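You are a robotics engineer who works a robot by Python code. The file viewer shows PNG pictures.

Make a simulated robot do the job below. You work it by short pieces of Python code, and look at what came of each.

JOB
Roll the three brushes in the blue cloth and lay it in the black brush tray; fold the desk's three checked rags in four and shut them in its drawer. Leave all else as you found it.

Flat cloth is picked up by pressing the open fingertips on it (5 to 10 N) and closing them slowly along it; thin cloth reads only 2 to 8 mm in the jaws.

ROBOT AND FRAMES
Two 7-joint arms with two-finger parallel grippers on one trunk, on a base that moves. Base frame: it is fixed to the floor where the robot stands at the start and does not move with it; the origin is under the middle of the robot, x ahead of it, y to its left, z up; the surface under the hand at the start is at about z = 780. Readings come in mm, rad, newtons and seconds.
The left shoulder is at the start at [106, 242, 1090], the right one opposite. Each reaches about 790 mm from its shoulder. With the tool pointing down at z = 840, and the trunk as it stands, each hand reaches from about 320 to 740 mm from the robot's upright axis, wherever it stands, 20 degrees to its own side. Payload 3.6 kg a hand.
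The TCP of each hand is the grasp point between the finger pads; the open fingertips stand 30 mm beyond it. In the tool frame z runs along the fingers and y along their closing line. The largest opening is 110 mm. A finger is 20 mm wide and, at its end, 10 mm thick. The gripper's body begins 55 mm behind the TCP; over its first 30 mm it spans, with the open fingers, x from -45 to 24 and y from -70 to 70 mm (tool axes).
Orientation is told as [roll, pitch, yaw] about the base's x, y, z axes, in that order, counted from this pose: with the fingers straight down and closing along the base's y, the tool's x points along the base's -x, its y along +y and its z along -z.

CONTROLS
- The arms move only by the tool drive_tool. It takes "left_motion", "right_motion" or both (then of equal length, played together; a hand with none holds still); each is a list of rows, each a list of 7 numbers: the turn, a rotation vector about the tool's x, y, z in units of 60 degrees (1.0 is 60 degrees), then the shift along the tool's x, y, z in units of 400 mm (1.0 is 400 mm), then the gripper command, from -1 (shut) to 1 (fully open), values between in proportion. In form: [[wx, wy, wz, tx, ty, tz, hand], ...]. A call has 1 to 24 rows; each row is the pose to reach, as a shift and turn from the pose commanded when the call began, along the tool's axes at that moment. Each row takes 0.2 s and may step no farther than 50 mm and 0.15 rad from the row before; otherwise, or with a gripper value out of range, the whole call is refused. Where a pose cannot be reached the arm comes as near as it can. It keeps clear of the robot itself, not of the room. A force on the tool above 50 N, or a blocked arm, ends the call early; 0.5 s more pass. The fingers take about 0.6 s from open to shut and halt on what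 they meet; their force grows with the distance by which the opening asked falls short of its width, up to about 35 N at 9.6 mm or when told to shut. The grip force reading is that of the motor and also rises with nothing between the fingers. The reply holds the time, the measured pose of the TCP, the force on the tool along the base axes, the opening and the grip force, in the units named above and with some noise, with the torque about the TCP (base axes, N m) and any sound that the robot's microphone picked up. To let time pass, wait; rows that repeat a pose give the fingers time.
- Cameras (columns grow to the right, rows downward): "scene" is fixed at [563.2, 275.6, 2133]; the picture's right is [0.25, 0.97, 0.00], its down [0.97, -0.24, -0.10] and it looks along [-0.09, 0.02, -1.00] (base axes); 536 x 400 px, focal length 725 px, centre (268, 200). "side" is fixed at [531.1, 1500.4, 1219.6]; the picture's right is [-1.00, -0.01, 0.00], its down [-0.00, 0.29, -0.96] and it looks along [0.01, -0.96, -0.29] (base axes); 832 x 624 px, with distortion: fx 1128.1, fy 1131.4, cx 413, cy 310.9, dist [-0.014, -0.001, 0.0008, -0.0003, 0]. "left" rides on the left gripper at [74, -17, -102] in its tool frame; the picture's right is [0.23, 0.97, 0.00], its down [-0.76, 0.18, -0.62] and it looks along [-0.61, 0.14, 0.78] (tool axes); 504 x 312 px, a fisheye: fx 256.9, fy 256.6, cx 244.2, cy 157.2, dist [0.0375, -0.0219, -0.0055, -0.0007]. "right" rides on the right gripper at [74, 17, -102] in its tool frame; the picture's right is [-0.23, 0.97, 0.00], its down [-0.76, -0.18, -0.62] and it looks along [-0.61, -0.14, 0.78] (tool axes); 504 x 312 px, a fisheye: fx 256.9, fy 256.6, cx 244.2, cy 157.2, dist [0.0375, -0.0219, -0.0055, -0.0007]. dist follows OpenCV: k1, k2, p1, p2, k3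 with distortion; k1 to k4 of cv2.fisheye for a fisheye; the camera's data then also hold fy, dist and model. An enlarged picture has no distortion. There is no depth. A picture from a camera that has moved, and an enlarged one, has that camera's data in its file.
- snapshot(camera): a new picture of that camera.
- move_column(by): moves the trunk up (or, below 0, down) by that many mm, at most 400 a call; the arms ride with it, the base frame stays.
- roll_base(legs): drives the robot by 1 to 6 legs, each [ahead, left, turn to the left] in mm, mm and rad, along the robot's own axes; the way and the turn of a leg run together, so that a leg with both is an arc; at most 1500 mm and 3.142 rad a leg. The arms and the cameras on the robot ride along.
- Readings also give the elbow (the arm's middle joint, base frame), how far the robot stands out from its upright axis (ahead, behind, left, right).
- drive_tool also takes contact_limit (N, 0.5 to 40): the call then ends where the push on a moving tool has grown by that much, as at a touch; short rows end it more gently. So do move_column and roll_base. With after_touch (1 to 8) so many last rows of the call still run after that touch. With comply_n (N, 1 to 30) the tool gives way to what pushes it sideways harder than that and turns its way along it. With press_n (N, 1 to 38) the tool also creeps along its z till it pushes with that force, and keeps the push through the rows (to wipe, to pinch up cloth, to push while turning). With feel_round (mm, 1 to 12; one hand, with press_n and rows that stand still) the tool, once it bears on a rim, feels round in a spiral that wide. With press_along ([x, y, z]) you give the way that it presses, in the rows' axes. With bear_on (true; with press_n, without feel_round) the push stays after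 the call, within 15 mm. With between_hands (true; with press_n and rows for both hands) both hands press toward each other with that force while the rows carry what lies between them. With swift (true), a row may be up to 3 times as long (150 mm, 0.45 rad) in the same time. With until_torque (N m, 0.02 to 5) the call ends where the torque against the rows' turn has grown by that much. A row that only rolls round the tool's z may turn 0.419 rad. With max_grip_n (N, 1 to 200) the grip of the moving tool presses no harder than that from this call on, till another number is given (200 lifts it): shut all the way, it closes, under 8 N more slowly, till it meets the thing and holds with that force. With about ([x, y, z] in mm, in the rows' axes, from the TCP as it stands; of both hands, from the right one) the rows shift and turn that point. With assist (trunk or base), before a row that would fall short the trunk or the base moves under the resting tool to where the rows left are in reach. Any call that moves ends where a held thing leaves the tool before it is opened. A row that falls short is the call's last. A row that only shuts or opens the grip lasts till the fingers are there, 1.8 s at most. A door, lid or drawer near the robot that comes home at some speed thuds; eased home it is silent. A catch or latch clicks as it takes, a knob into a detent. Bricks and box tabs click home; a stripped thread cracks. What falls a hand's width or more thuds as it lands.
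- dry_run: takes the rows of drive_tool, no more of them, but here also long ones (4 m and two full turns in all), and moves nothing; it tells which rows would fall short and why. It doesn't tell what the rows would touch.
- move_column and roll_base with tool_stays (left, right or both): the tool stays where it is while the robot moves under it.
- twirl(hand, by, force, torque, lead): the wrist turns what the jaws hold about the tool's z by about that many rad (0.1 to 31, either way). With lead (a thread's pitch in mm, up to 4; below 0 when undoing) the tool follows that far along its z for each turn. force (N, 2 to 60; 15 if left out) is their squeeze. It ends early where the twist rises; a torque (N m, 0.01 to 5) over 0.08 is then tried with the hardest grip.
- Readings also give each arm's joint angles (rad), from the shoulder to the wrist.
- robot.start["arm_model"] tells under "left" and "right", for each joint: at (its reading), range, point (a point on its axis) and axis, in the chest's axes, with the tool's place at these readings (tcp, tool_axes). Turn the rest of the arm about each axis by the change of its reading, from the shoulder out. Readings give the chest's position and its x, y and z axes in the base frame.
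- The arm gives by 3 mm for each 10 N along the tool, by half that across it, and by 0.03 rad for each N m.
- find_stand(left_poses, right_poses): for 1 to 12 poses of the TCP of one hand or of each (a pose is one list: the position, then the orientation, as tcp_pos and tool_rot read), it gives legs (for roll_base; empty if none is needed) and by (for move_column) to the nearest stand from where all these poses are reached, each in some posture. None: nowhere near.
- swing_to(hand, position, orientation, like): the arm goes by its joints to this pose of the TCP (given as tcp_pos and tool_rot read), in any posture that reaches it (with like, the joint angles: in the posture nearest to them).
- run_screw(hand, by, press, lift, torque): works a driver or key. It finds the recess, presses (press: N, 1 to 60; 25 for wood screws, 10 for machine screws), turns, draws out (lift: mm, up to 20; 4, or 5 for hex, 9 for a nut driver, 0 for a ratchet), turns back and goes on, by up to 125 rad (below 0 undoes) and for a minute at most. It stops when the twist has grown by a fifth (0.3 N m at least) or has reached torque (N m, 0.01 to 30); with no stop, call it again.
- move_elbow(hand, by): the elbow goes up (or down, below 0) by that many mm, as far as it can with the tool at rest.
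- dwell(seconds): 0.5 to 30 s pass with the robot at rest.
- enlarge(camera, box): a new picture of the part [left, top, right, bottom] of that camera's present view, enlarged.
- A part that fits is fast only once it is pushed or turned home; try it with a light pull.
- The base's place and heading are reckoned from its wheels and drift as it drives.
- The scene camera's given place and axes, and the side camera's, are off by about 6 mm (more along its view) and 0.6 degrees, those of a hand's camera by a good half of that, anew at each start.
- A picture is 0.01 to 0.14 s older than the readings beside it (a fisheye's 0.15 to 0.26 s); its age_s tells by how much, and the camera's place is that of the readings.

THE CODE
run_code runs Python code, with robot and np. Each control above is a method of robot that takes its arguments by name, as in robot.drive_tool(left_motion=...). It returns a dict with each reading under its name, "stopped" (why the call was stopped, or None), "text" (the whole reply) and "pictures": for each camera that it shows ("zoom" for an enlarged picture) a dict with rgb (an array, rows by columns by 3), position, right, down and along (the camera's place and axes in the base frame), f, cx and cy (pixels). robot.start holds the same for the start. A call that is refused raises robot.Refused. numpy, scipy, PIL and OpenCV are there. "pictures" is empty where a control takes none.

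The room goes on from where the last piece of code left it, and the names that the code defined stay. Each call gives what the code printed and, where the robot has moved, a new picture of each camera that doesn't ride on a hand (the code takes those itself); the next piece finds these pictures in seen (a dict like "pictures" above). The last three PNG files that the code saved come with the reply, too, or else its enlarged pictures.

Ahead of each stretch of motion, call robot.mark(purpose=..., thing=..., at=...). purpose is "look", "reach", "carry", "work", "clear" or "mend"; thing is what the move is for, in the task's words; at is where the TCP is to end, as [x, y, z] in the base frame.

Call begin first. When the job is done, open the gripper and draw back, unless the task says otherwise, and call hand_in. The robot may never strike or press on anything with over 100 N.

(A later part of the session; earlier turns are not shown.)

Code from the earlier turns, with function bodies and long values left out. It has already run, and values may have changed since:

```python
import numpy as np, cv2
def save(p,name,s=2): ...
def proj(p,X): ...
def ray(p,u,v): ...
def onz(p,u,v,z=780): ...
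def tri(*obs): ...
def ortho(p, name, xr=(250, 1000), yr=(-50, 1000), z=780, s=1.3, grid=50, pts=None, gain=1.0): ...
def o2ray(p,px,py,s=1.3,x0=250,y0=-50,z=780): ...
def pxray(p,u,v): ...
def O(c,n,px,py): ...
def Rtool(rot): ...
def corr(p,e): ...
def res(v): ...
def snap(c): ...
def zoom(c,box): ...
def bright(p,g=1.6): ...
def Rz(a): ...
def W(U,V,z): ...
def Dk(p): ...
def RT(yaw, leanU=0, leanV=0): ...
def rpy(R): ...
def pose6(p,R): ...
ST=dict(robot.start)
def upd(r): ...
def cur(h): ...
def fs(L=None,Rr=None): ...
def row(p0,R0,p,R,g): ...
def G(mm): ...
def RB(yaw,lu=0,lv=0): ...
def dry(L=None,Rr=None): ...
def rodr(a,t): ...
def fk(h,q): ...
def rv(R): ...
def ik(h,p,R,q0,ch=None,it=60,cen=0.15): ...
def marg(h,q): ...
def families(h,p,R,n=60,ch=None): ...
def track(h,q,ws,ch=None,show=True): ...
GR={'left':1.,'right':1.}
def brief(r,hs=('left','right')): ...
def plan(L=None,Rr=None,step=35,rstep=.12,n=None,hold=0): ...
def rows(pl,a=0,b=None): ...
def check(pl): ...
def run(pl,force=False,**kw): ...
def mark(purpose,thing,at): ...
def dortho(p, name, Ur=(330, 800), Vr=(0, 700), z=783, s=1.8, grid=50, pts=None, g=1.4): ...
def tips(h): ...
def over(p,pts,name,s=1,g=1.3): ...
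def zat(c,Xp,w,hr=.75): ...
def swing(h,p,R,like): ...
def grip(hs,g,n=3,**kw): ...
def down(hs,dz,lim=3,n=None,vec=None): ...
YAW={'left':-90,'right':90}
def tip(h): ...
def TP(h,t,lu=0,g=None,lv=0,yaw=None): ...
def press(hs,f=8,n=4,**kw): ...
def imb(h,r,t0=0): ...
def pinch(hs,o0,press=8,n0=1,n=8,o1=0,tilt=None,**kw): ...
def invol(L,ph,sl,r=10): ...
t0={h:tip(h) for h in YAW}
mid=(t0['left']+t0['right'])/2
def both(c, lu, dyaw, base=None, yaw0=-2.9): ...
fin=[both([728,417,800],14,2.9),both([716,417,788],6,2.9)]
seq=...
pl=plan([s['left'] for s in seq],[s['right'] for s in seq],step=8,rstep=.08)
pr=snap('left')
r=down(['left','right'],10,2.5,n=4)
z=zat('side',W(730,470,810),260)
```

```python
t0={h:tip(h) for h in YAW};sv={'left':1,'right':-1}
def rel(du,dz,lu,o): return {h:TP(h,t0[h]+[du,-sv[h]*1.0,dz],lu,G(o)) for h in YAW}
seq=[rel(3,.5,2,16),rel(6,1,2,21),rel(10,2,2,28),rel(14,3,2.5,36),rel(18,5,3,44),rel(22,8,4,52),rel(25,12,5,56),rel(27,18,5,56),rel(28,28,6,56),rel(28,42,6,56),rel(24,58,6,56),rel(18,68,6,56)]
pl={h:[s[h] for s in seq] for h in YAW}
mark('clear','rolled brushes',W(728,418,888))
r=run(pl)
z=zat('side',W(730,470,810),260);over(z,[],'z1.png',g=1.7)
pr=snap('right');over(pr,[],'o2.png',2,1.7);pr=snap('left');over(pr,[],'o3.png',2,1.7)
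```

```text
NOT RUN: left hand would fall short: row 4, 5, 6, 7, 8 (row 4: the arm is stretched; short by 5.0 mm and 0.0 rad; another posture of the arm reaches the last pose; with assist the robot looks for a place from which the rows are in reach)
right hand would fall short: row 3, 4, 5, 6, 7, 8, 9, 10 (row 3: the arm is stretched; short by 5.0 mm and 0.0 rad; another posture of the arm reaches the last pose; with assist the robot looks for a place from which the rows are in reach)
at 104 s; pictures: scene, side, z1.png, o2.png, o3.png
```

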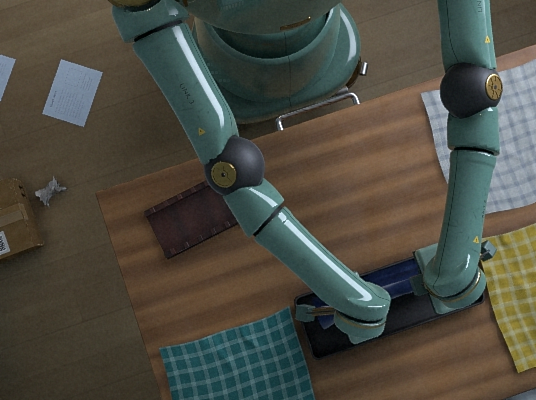

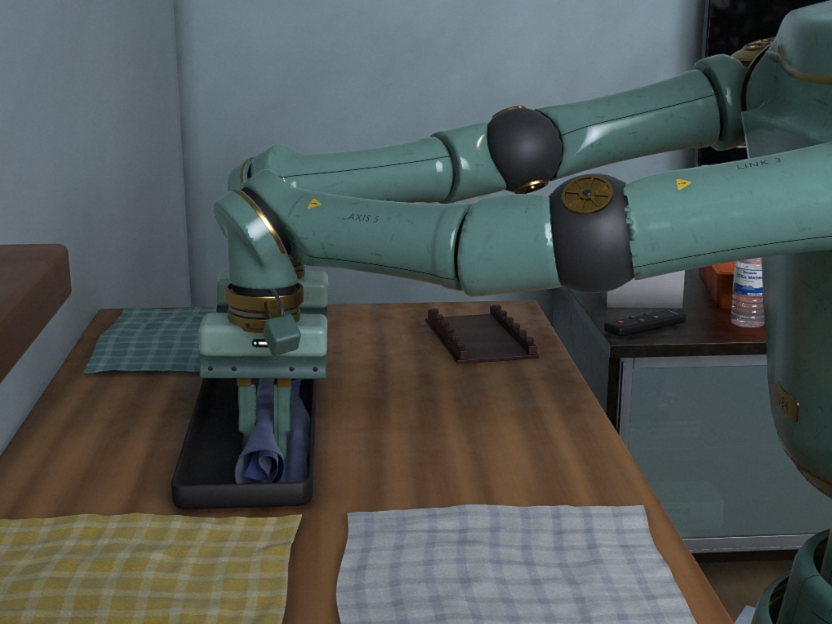

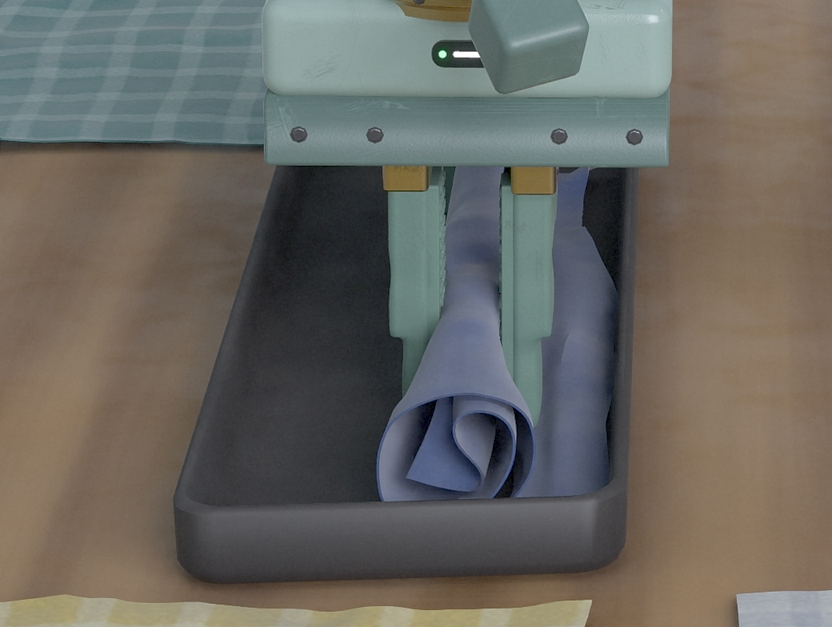

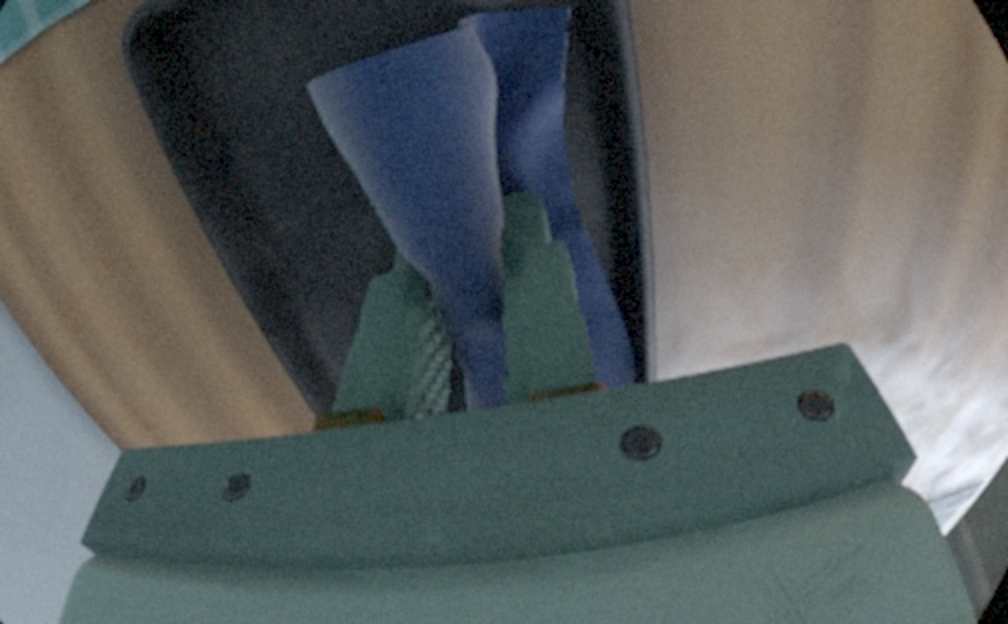

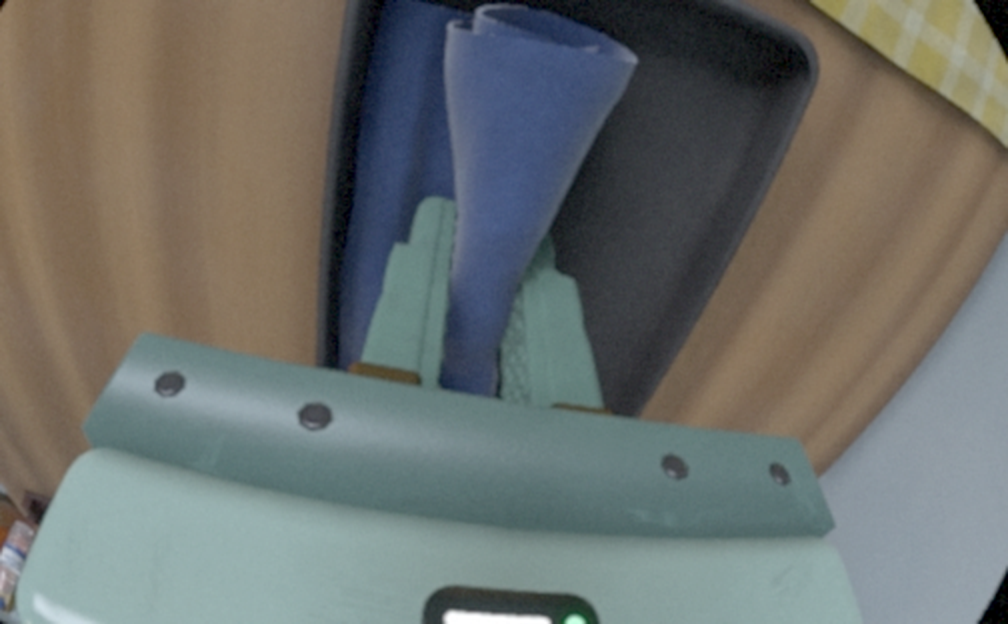

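```python
mark('carry','rolled brushes',W(712,418,820))
r=upd(robot.move_column(by=-50,tool_stays='both'));brief(r);print(ST['chest position'],ST['chest axes'],ST['trunk travel left (down, up)'],Dk(ST['left_elbow']),Dk(ST['right_elbow']))
```

```text
t=105.6 stopped=None
  left UVz=[708.9 490.5 820.6] rot=[  2.   -0.1 -86.3] F=[0.1, -5.1, 2.0] open=15.8 gf=9.7 q=[ 1.59  0.03 -0.98  0.86  1.71 -2.18 -0.14]
  right UVz=[713.2 345.1 818.7] rot=[-2.2 -0.1 94.2] F=[0.4, 5.1, 0.7] open=15.5 gf=10.4 q=[ 1.64  0.07 -1.1   0.84  1.78 -2.09 -0.19]
[111.2, 432.0, 1045.4] [[0.9512, 0.0619, -0.3022], [-0.065, 0.9979, -0.0001], [0.3016, 0.0197, 0.9532]] [-159.0, 604.0] [463.382 649.988 967.2  ] [464.821 185.916 978.1  ]
at 106 s; pictures: scene, side
```

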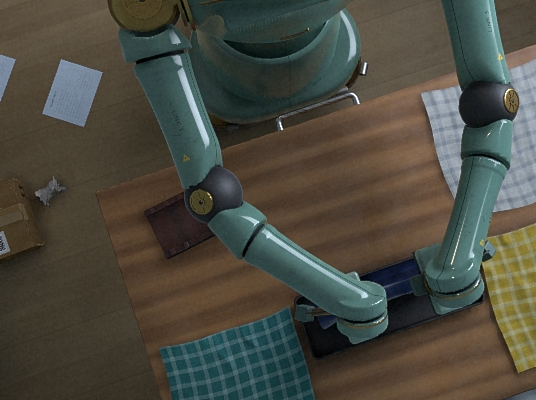

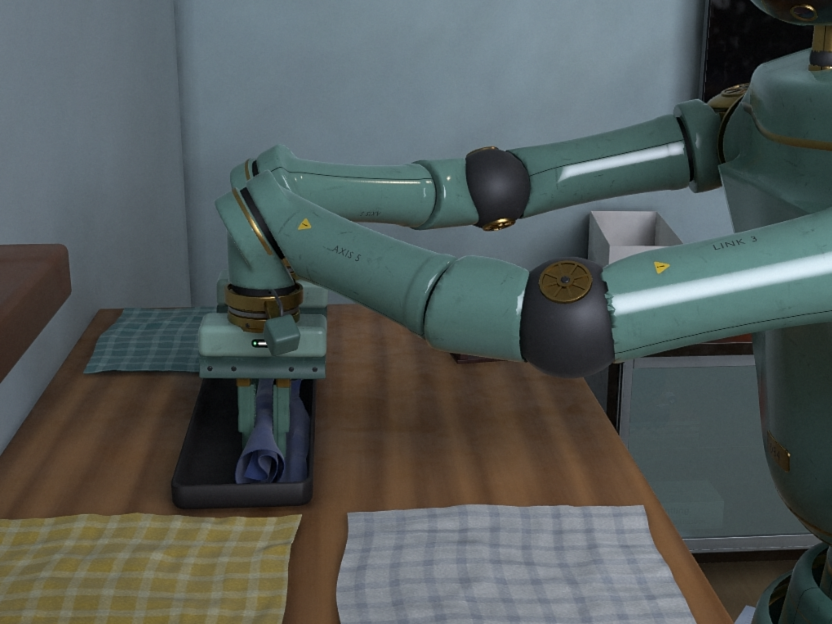

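```python
t0={h:tip(h) for h in YAW}
seq=[rel(1,.5,0,16),rel(3,1,-1.5,20),rel(7,2,-1,28),rel(11,3,0,36),rel(16,5,1,44),rel(21,8,2.5,52),rel(25,12,3.5,56),rel(27,18,4,56),rel(28,28,5,56),rel(28,42,6,56),rel(24,58,6,56),rel(18,68,6,56)]
pl={h:[s[h] for s in seq] for h in YAW}
mark('clear','rolled brushes',W(728,418,888))
r=run(pl)
z=zat('side',W(730,470,810),260);over(z,[],'z1.png',g=1.7)
pr=snap('right');over(pr,[],'o2.png',2,1.7);pr=snap('left');over(pr,[],'o3.png',2,1.7)
```

```text
t=109.2 stopped=None
  left UVz=[725.6 491.2 888.1] rot=[  5.9   0.  -86. ] F=[0.4, -0.2, 0.1] open=55.8 gf=0.0 q=[ 1.71  0.01 -0.95  0.81  1.74 -2.26 -0.11]
  right UVz=[729.1 346.  887.4] rot=[-5.7  0.4 93.8] F=[0.4, 0.0, -0.3] open=55.8 gf=0.1 q=[ 1.76  0.03 -1.07  0.78  1.82 -2.17 -0.17]
  left joints allow a turn about the tool's z of: [2.793, -3.142]
  right joints allow a turn about the tool's z of: [3.316, -2.793]
at 109 s; pictures: scene, side, z1.png, o2.png, o3.png
```

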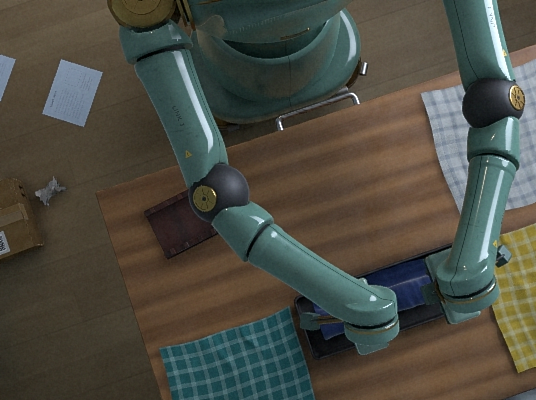

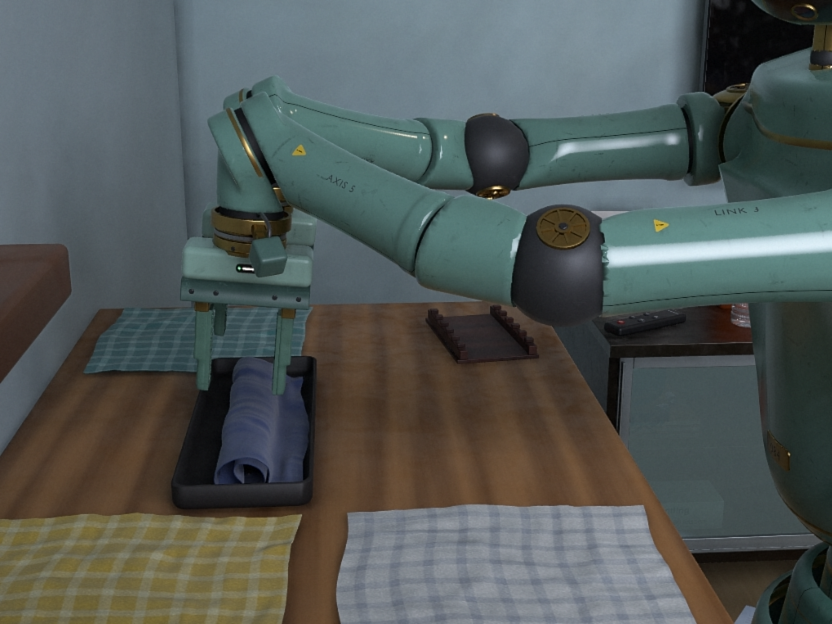

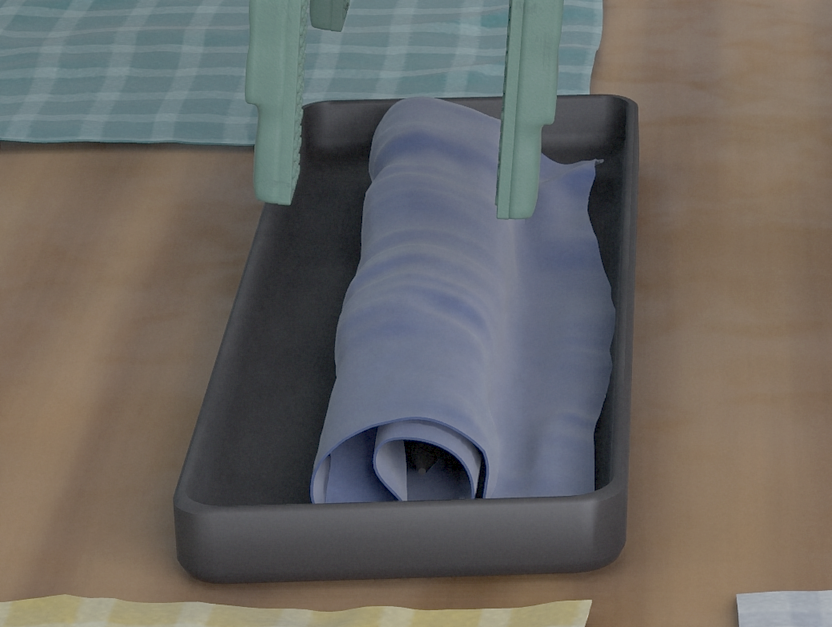

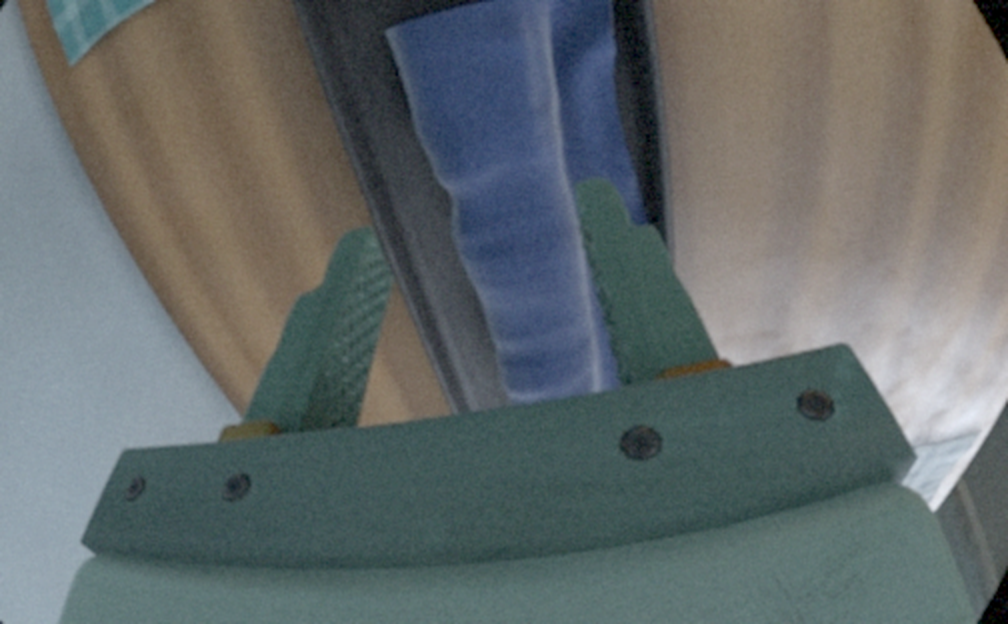

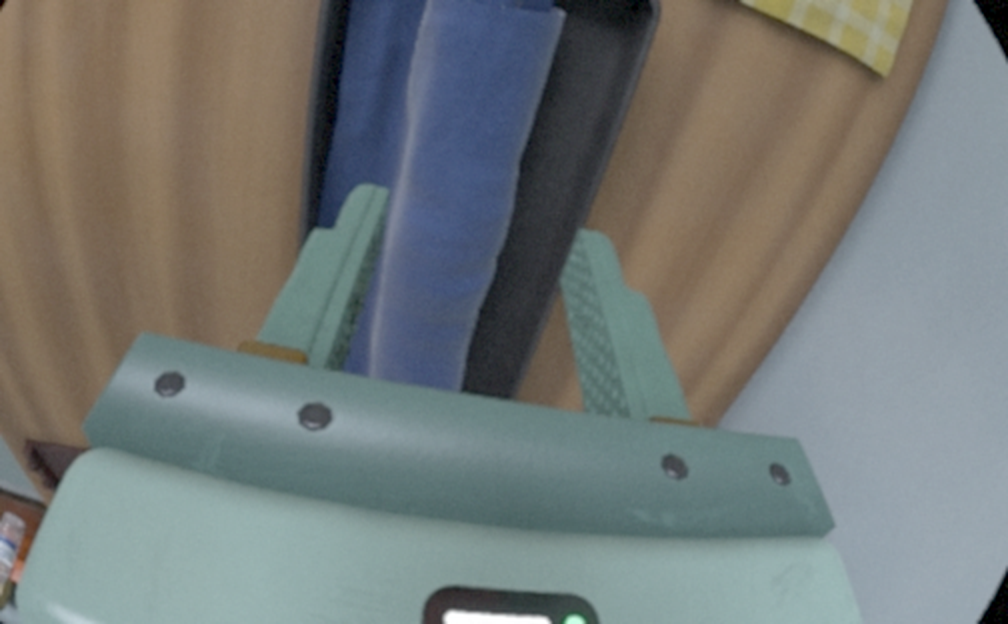

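```python
z=zat('side',W(720,550,800),130);over(z,[],'z1.png',s=1.3,g=2.0)
zs=zat('scene',W(728,423,790),230);dortho(zs,'o1.png',Ur=(640,810),Vr=(230,630),s=3,z=795,grid=25,g=2)
```

```text
at 109 s; pictures: z1.png, o1.png
```

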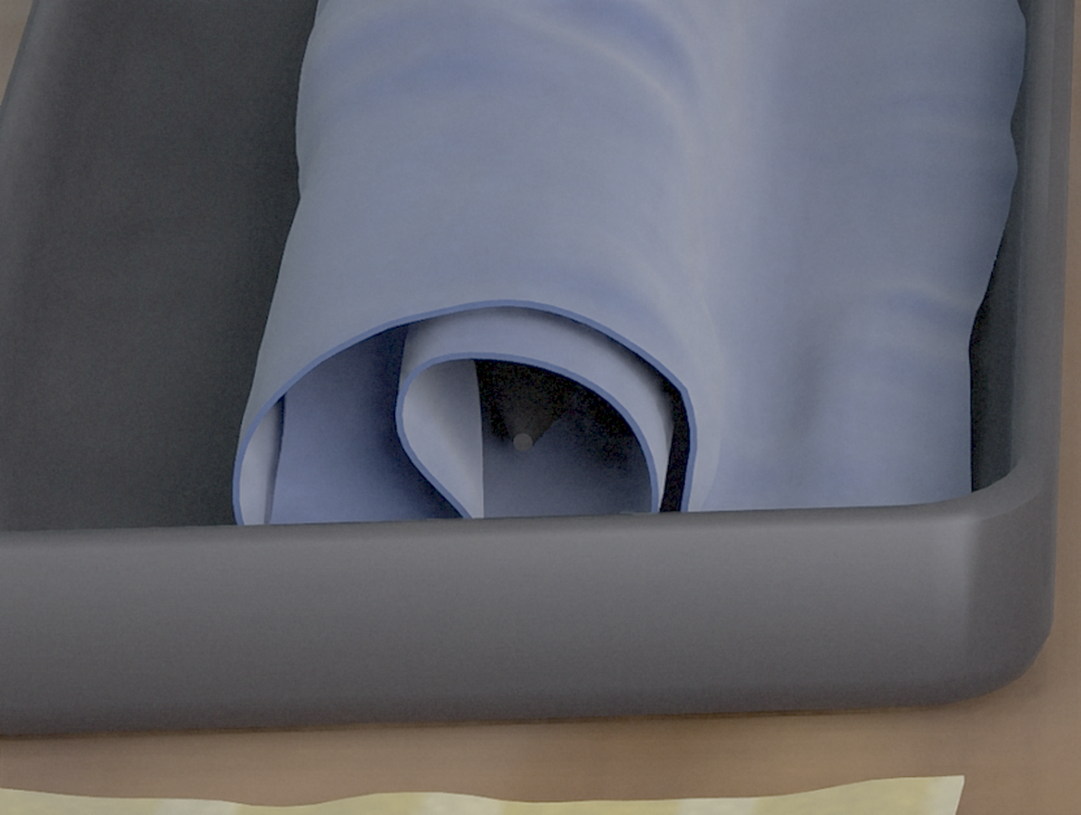

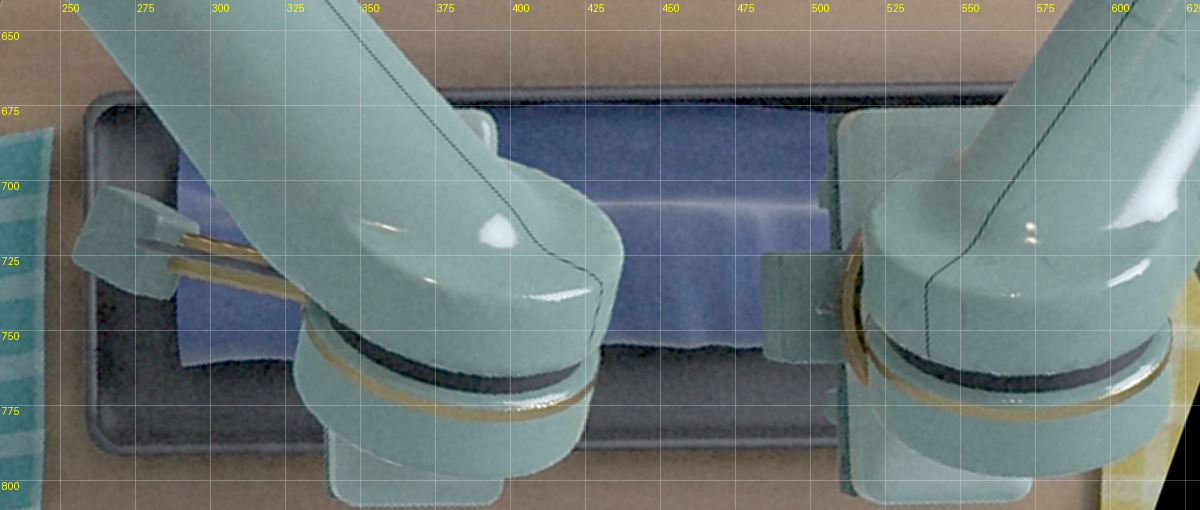

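```python
mark('reach','rolled brushes',W(717,413,835))
ws={'left':[TP('left',[719,486,842],6,G(14)),TP('left',[714.5,480,818],6,-1.)],'right':[TP('right',[723,346,841],6,G(14)),TP('right',[718.5,346,817],6,-1.)]}
r=run(plan(ws['left'],ws['right'],step=12))
mark('work','rolled brushes',W(760,413,832))
r=press(['left','right'],3.5,n=6)
print({h:tip(h).round(1) for h in YAW})
z=zat('side',W(730,500,810),220);over(z,[],'z1.png',g=1.9)
pr=snap('right');over(pr,[],'o2.png',2,1.7)
```

```text
t=110.8 stopped=None
  left UVz=[711.5 479.5 847.6] rot=[  6.1  -0.1 -86. ] F=[0.2, -0.4, 0.1] open=32.0 gf=0.0 q=[ 1.61  0.03 -0.97  0.93  1.7  -2.2  -0.07]
  right UVz=[715.4 345.7 846.2] rot=[-5.9 -0.2 93.7] F=[-0.2, 0.0, 0.0] open=32.0 gf=0.2 q=[ 1.66  0.1  -1.09  0.94  1.77 -2.12 -0.12]
  left joints allow a turn about the tool's z of: [2.793, -3.142]
  right joints allow a turn about the tool's z of: [3.142, -2.793]
t=112.5 stopped=None
  left UVz=[711.8 479.2 843.4] rot=[  6.2  -0.1 -86. ] F=[2.6, -1.3, 14.8] open=6.8 gf=12.8 q=[ 1.6   0.03 -0.97  0.92  1.68 -2.18 -0.09]
  right UVz=[716.3 345.9 837.7] rot=[-6.  -0.1 93.7] F=[0.1, 0.2, -0.3] open=2.2 gf=0.1 q=[ 1.64  0.09 -1.09  0.92  1.74 -2.1  -0.14]
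  left_mean force: [0.47, -0.26, 1.97]
  right_mean force: [0.11, 0.1, -0.16]
  left joints allow a turn about the tool's z of: [2.793, -3.142]
  right joints allow a turn about the tool's z of: [3.142, -2.793]
left torque in tool axes [-0.232  0.022  0.023] F [ -1.5   4.1 -14.4]
right torque in tool axes [-0.002  0.03  -0.003] F [-0.2 -0.1  0.3]
{'left': array([715.1, 479.1, 813.6]), 'right': array([719.4, 345.9, 807.9])}
at 113 s; pictures: scene, side, z1.png, o2.png
```

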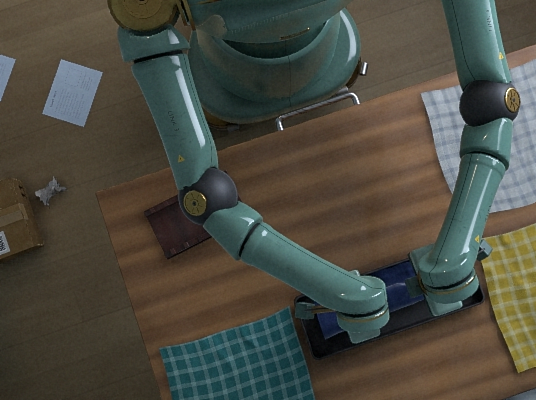

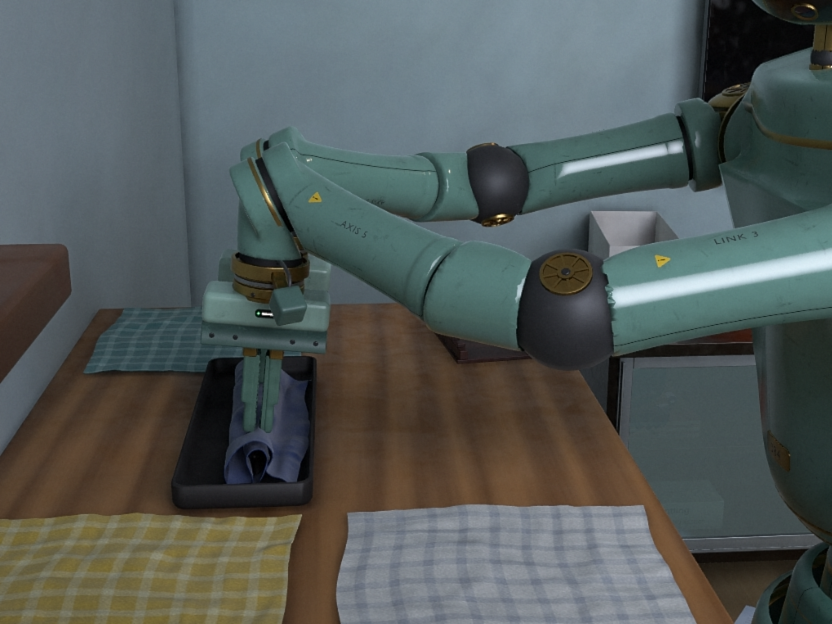

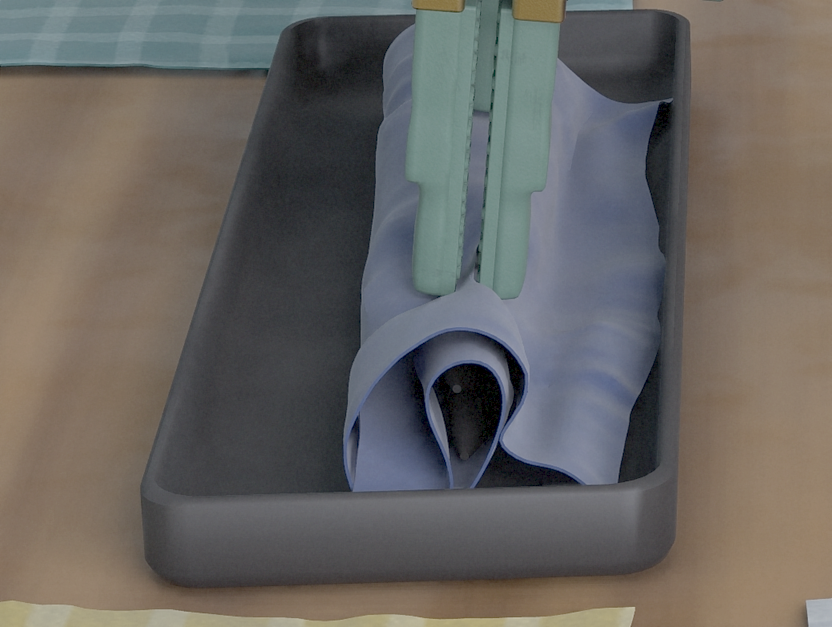

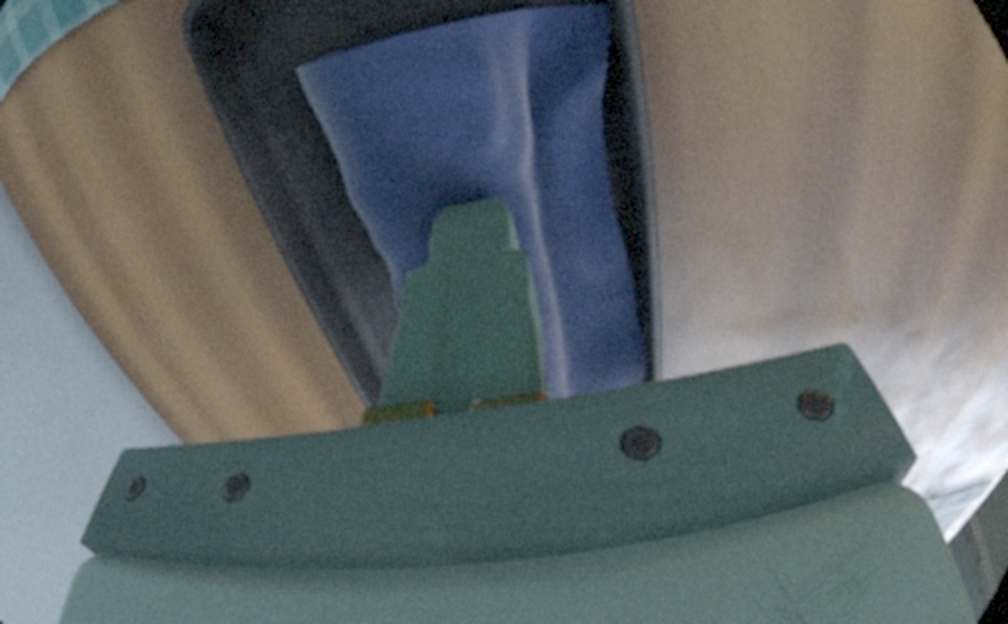

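```python
kw={}
for h in YAW:
    p0,R0=cur(h);g=G(13) if h=='left' else -1.
    kw[h+'_motion']=[row(p0,R0,p0,R0,g)]*4+[row(p0,R0,p0+W(42*(i+1)/16,0,0),R0,g) for i in range(16)];GR[h]=g
print(robot.dry_run(**kw)['text'])
r=upd(robot.drive_tool(**kw,press_n=4,max_grip_n=200));brief(r)
print({h:tip(h).round(1) for h in YAW})
z=zat('side',W(730,500,810),220);over(z,[],'z1.png',g=1.9)
pr=snap('right');over(pr,[],'o2.png',2,1.7);pr=snap('left');over(pr,[],'o3.png',2,1.7)
```

```text
every row is in reach
t=118.0 stopped=None
  left UVz=[752.8 480.4 831.9] rot=[  6.1  -0.1 -86. ] F=[-0.1, -1.3, 3.7] open=13.3 gf=0.2 q=[ 1.78 -0.22 -0.98  0.23  1.48 -1.83 -0.58]
  right UVz=[757.9 346.1 829.6] rot=[-6.1 -0.3 93.8] F=[-0.5, 1.4, 4.0] open=0.0 gf=8.1 q=[ 1.79 -0.19 -1.07  0.21  1.57 -1.8  -0.64]
  left hand out of reach, approached as far as the arm can: row 20 (row 20: the arm is stretched; short by 0.0 mm and 0.0 rad)
  left joints allow a turn about the tool's z of: [0.175, 0.0]
  right joints allow a turn about the tool's z of: [3.665, -2.269]
{'left': array([756. , 480.4, 802.1]), 'right': array([761.1, 346.2, 799.8])}
at 118 s; pictures: scene, side, z1.png, o2.png, o3.png
```

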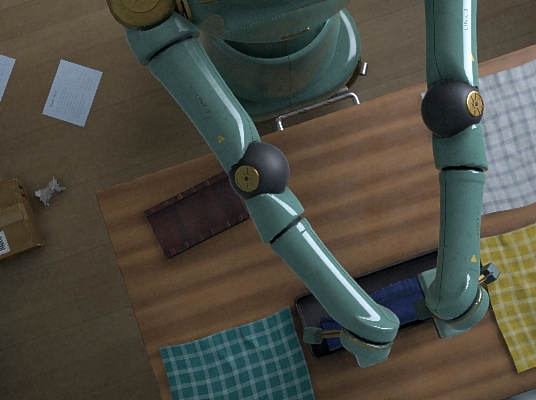

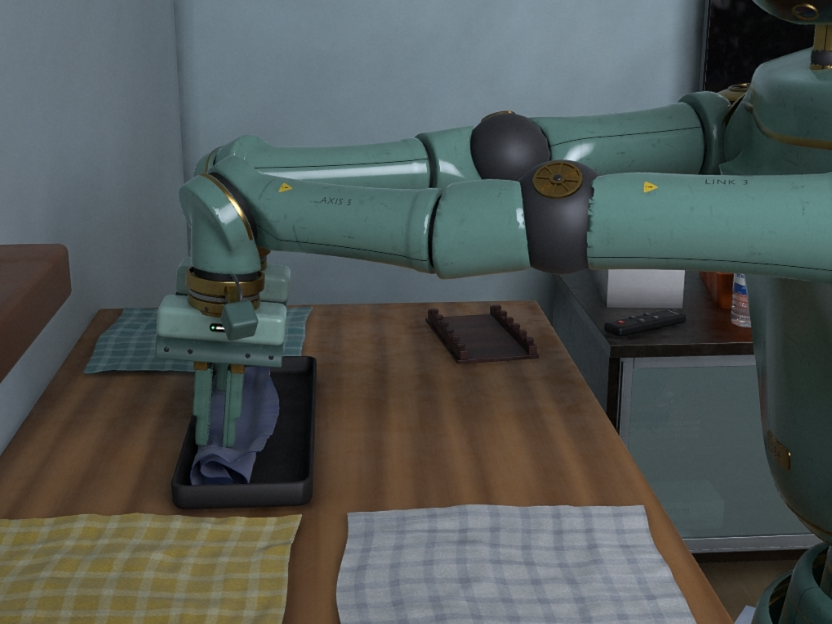

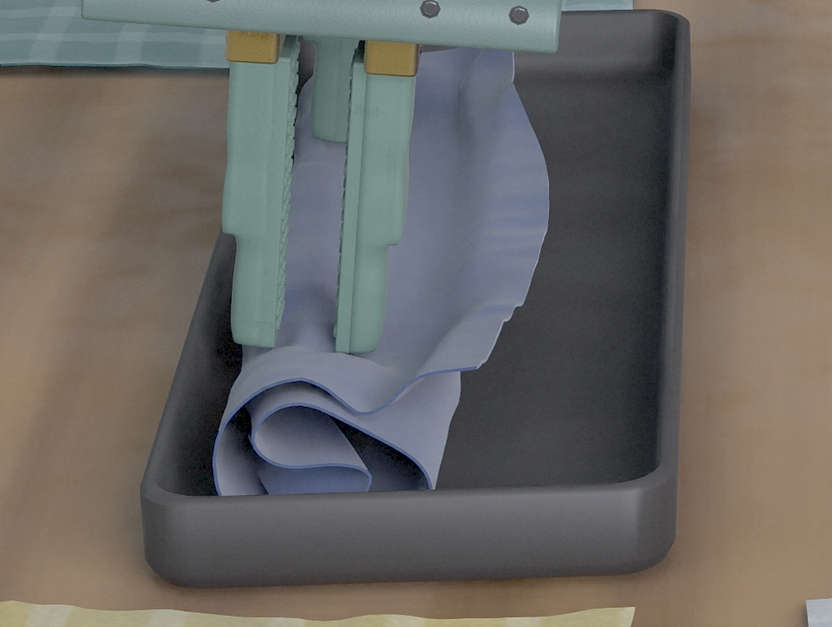

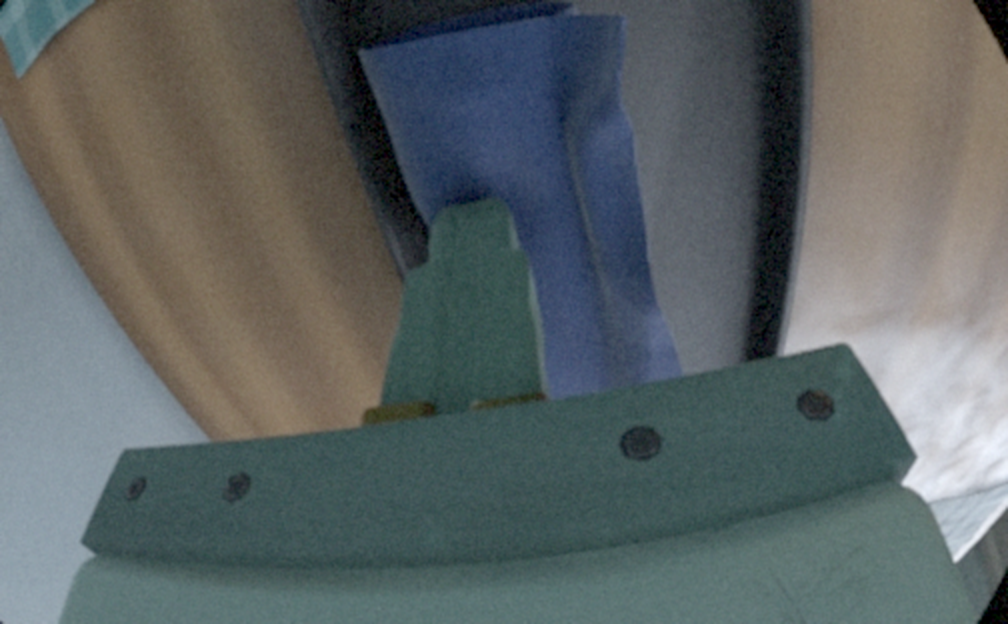

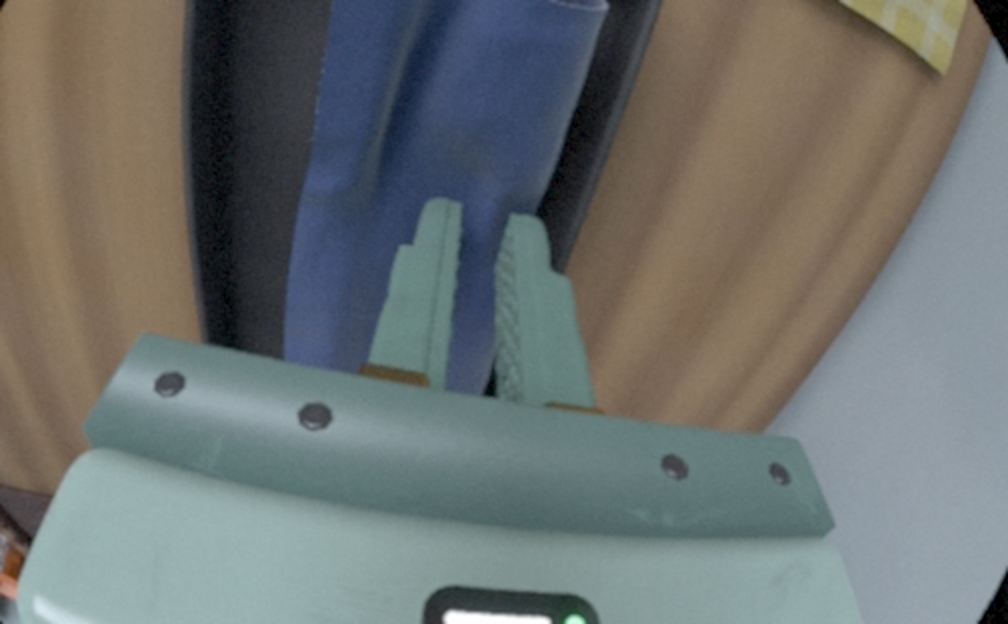

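```python
t0={h:tip(h) for h in YAW}
mark('clear','rolled brushes',W(715,413,890))
ws={h:[TP(h,t0[h]+[-2,0,16],7),TP(h,t0[h]+[-14,0,40],8),TP(h,t0[h]+[-50,-sv[h]*-8,62],8,G(30))] for h in YAW}
r=run(plan(ws['left'],ws['right'],step=14),force=True)
z=zat('side',W(740,500,800),220);over(z,[],'z1.png',g=1.9)
pr=snap('right');over(pr,[],'o2.png',2,1.7);pr=snap('left');over(pr,[],'o3.png',2,1.7)
```

```text
t=120.2 stopped=None
  left UVz=[703.5 487.4 892.5] rot=[  8.2   0.  -85.9] F=[-0.1, -0.4, 0.0] open=28.4 gf=0.0 q=[ 1.61  0.05 -0.85  1.06  1.77 -2.43  0.1 ]
  right UVz=[708.1 337.4 889.9] rot=[-8.3  0.  93.7] F=[0.2, 0.7, -0.3] open=29.9 gf=0.0 q=[ 1.7   0.15 -1.06  1.07  1.86 -2.24  0.  ]
  left joints allow a turn about the tool's z of: [3.142, -2.967]
  right joints allow a turn about the tool's z of: [3.142, -2.967]
at 120 s; pictures: scene, side, z1.png, o2.png, o3.png
```

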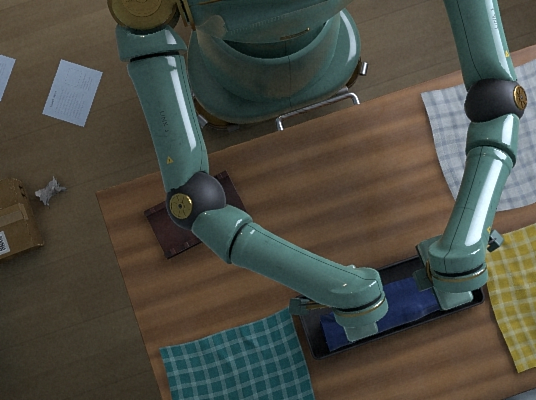

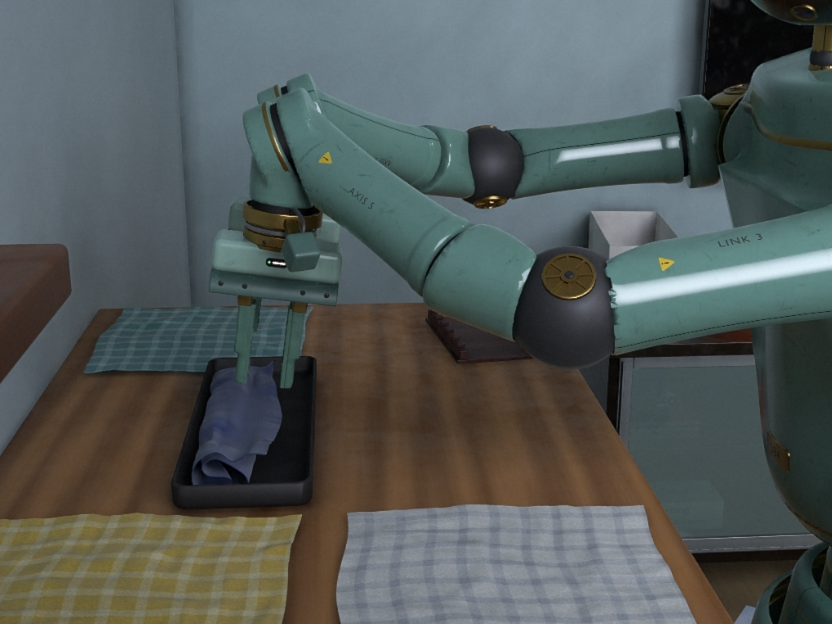

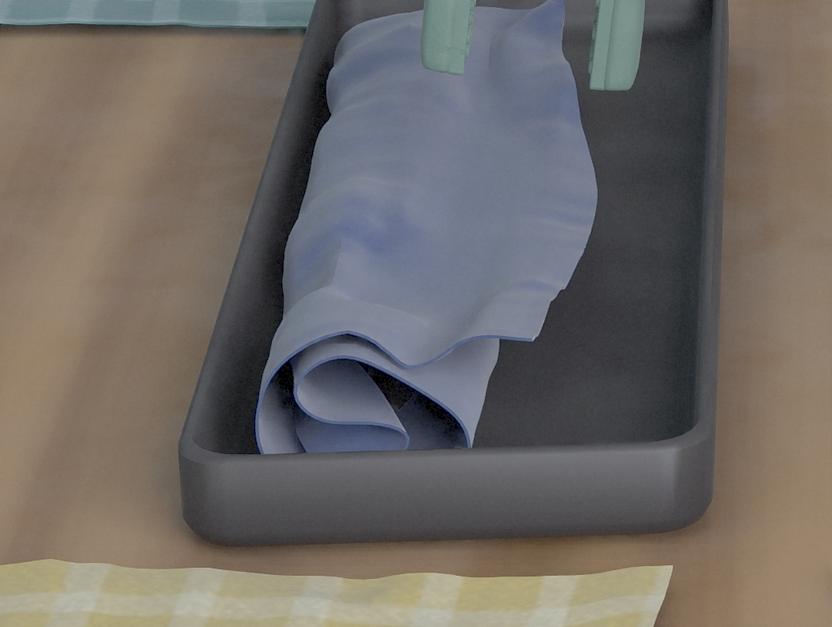

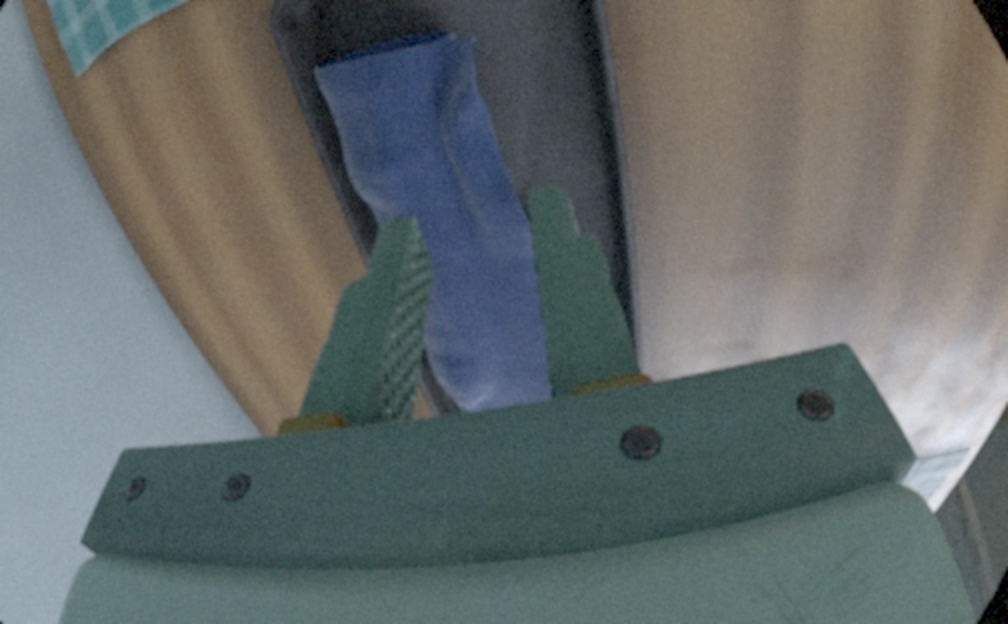

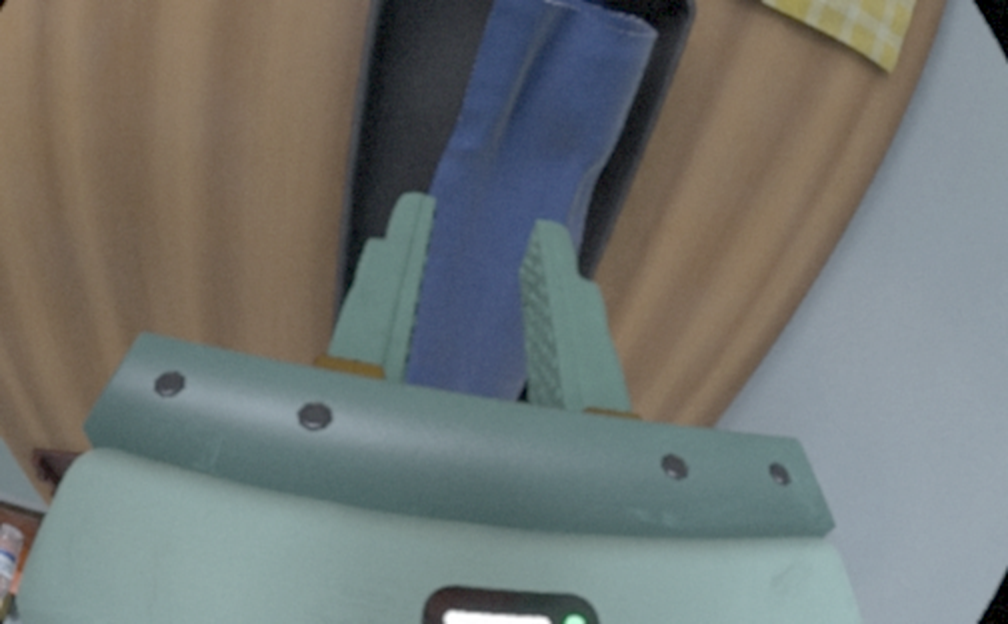

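```python
z=zat('side',W(750,555,800),110);over(z,[],'z1.png',s=1.2,g=2.0)
sc=snap('scene');sd=snap('side')
dortho(sc,'o1.png',Ur=(330,980),Vr=(-50,900),s=1.4,z=783)
dortho(sd,'o2.png',Ur=(330,980),Vr=(-50,900),s=1.4,z=783)
print({h:tip(h).round(1) for h in YAW},ST['robot x, y, heading'],ST['stands out'],ST['chest position'])
```

```text
{'left': array([707.8, 487.4, 862.8]), 'right': array([712.4, 337.4, 860.2])} [3.1, 424.6, 0.063] [720.0, 280.0, 320.0, 340.0] [111.1, 432.2, 1045.7]
at 120 s; pictures: z1.png, o1.png, o2.png
```

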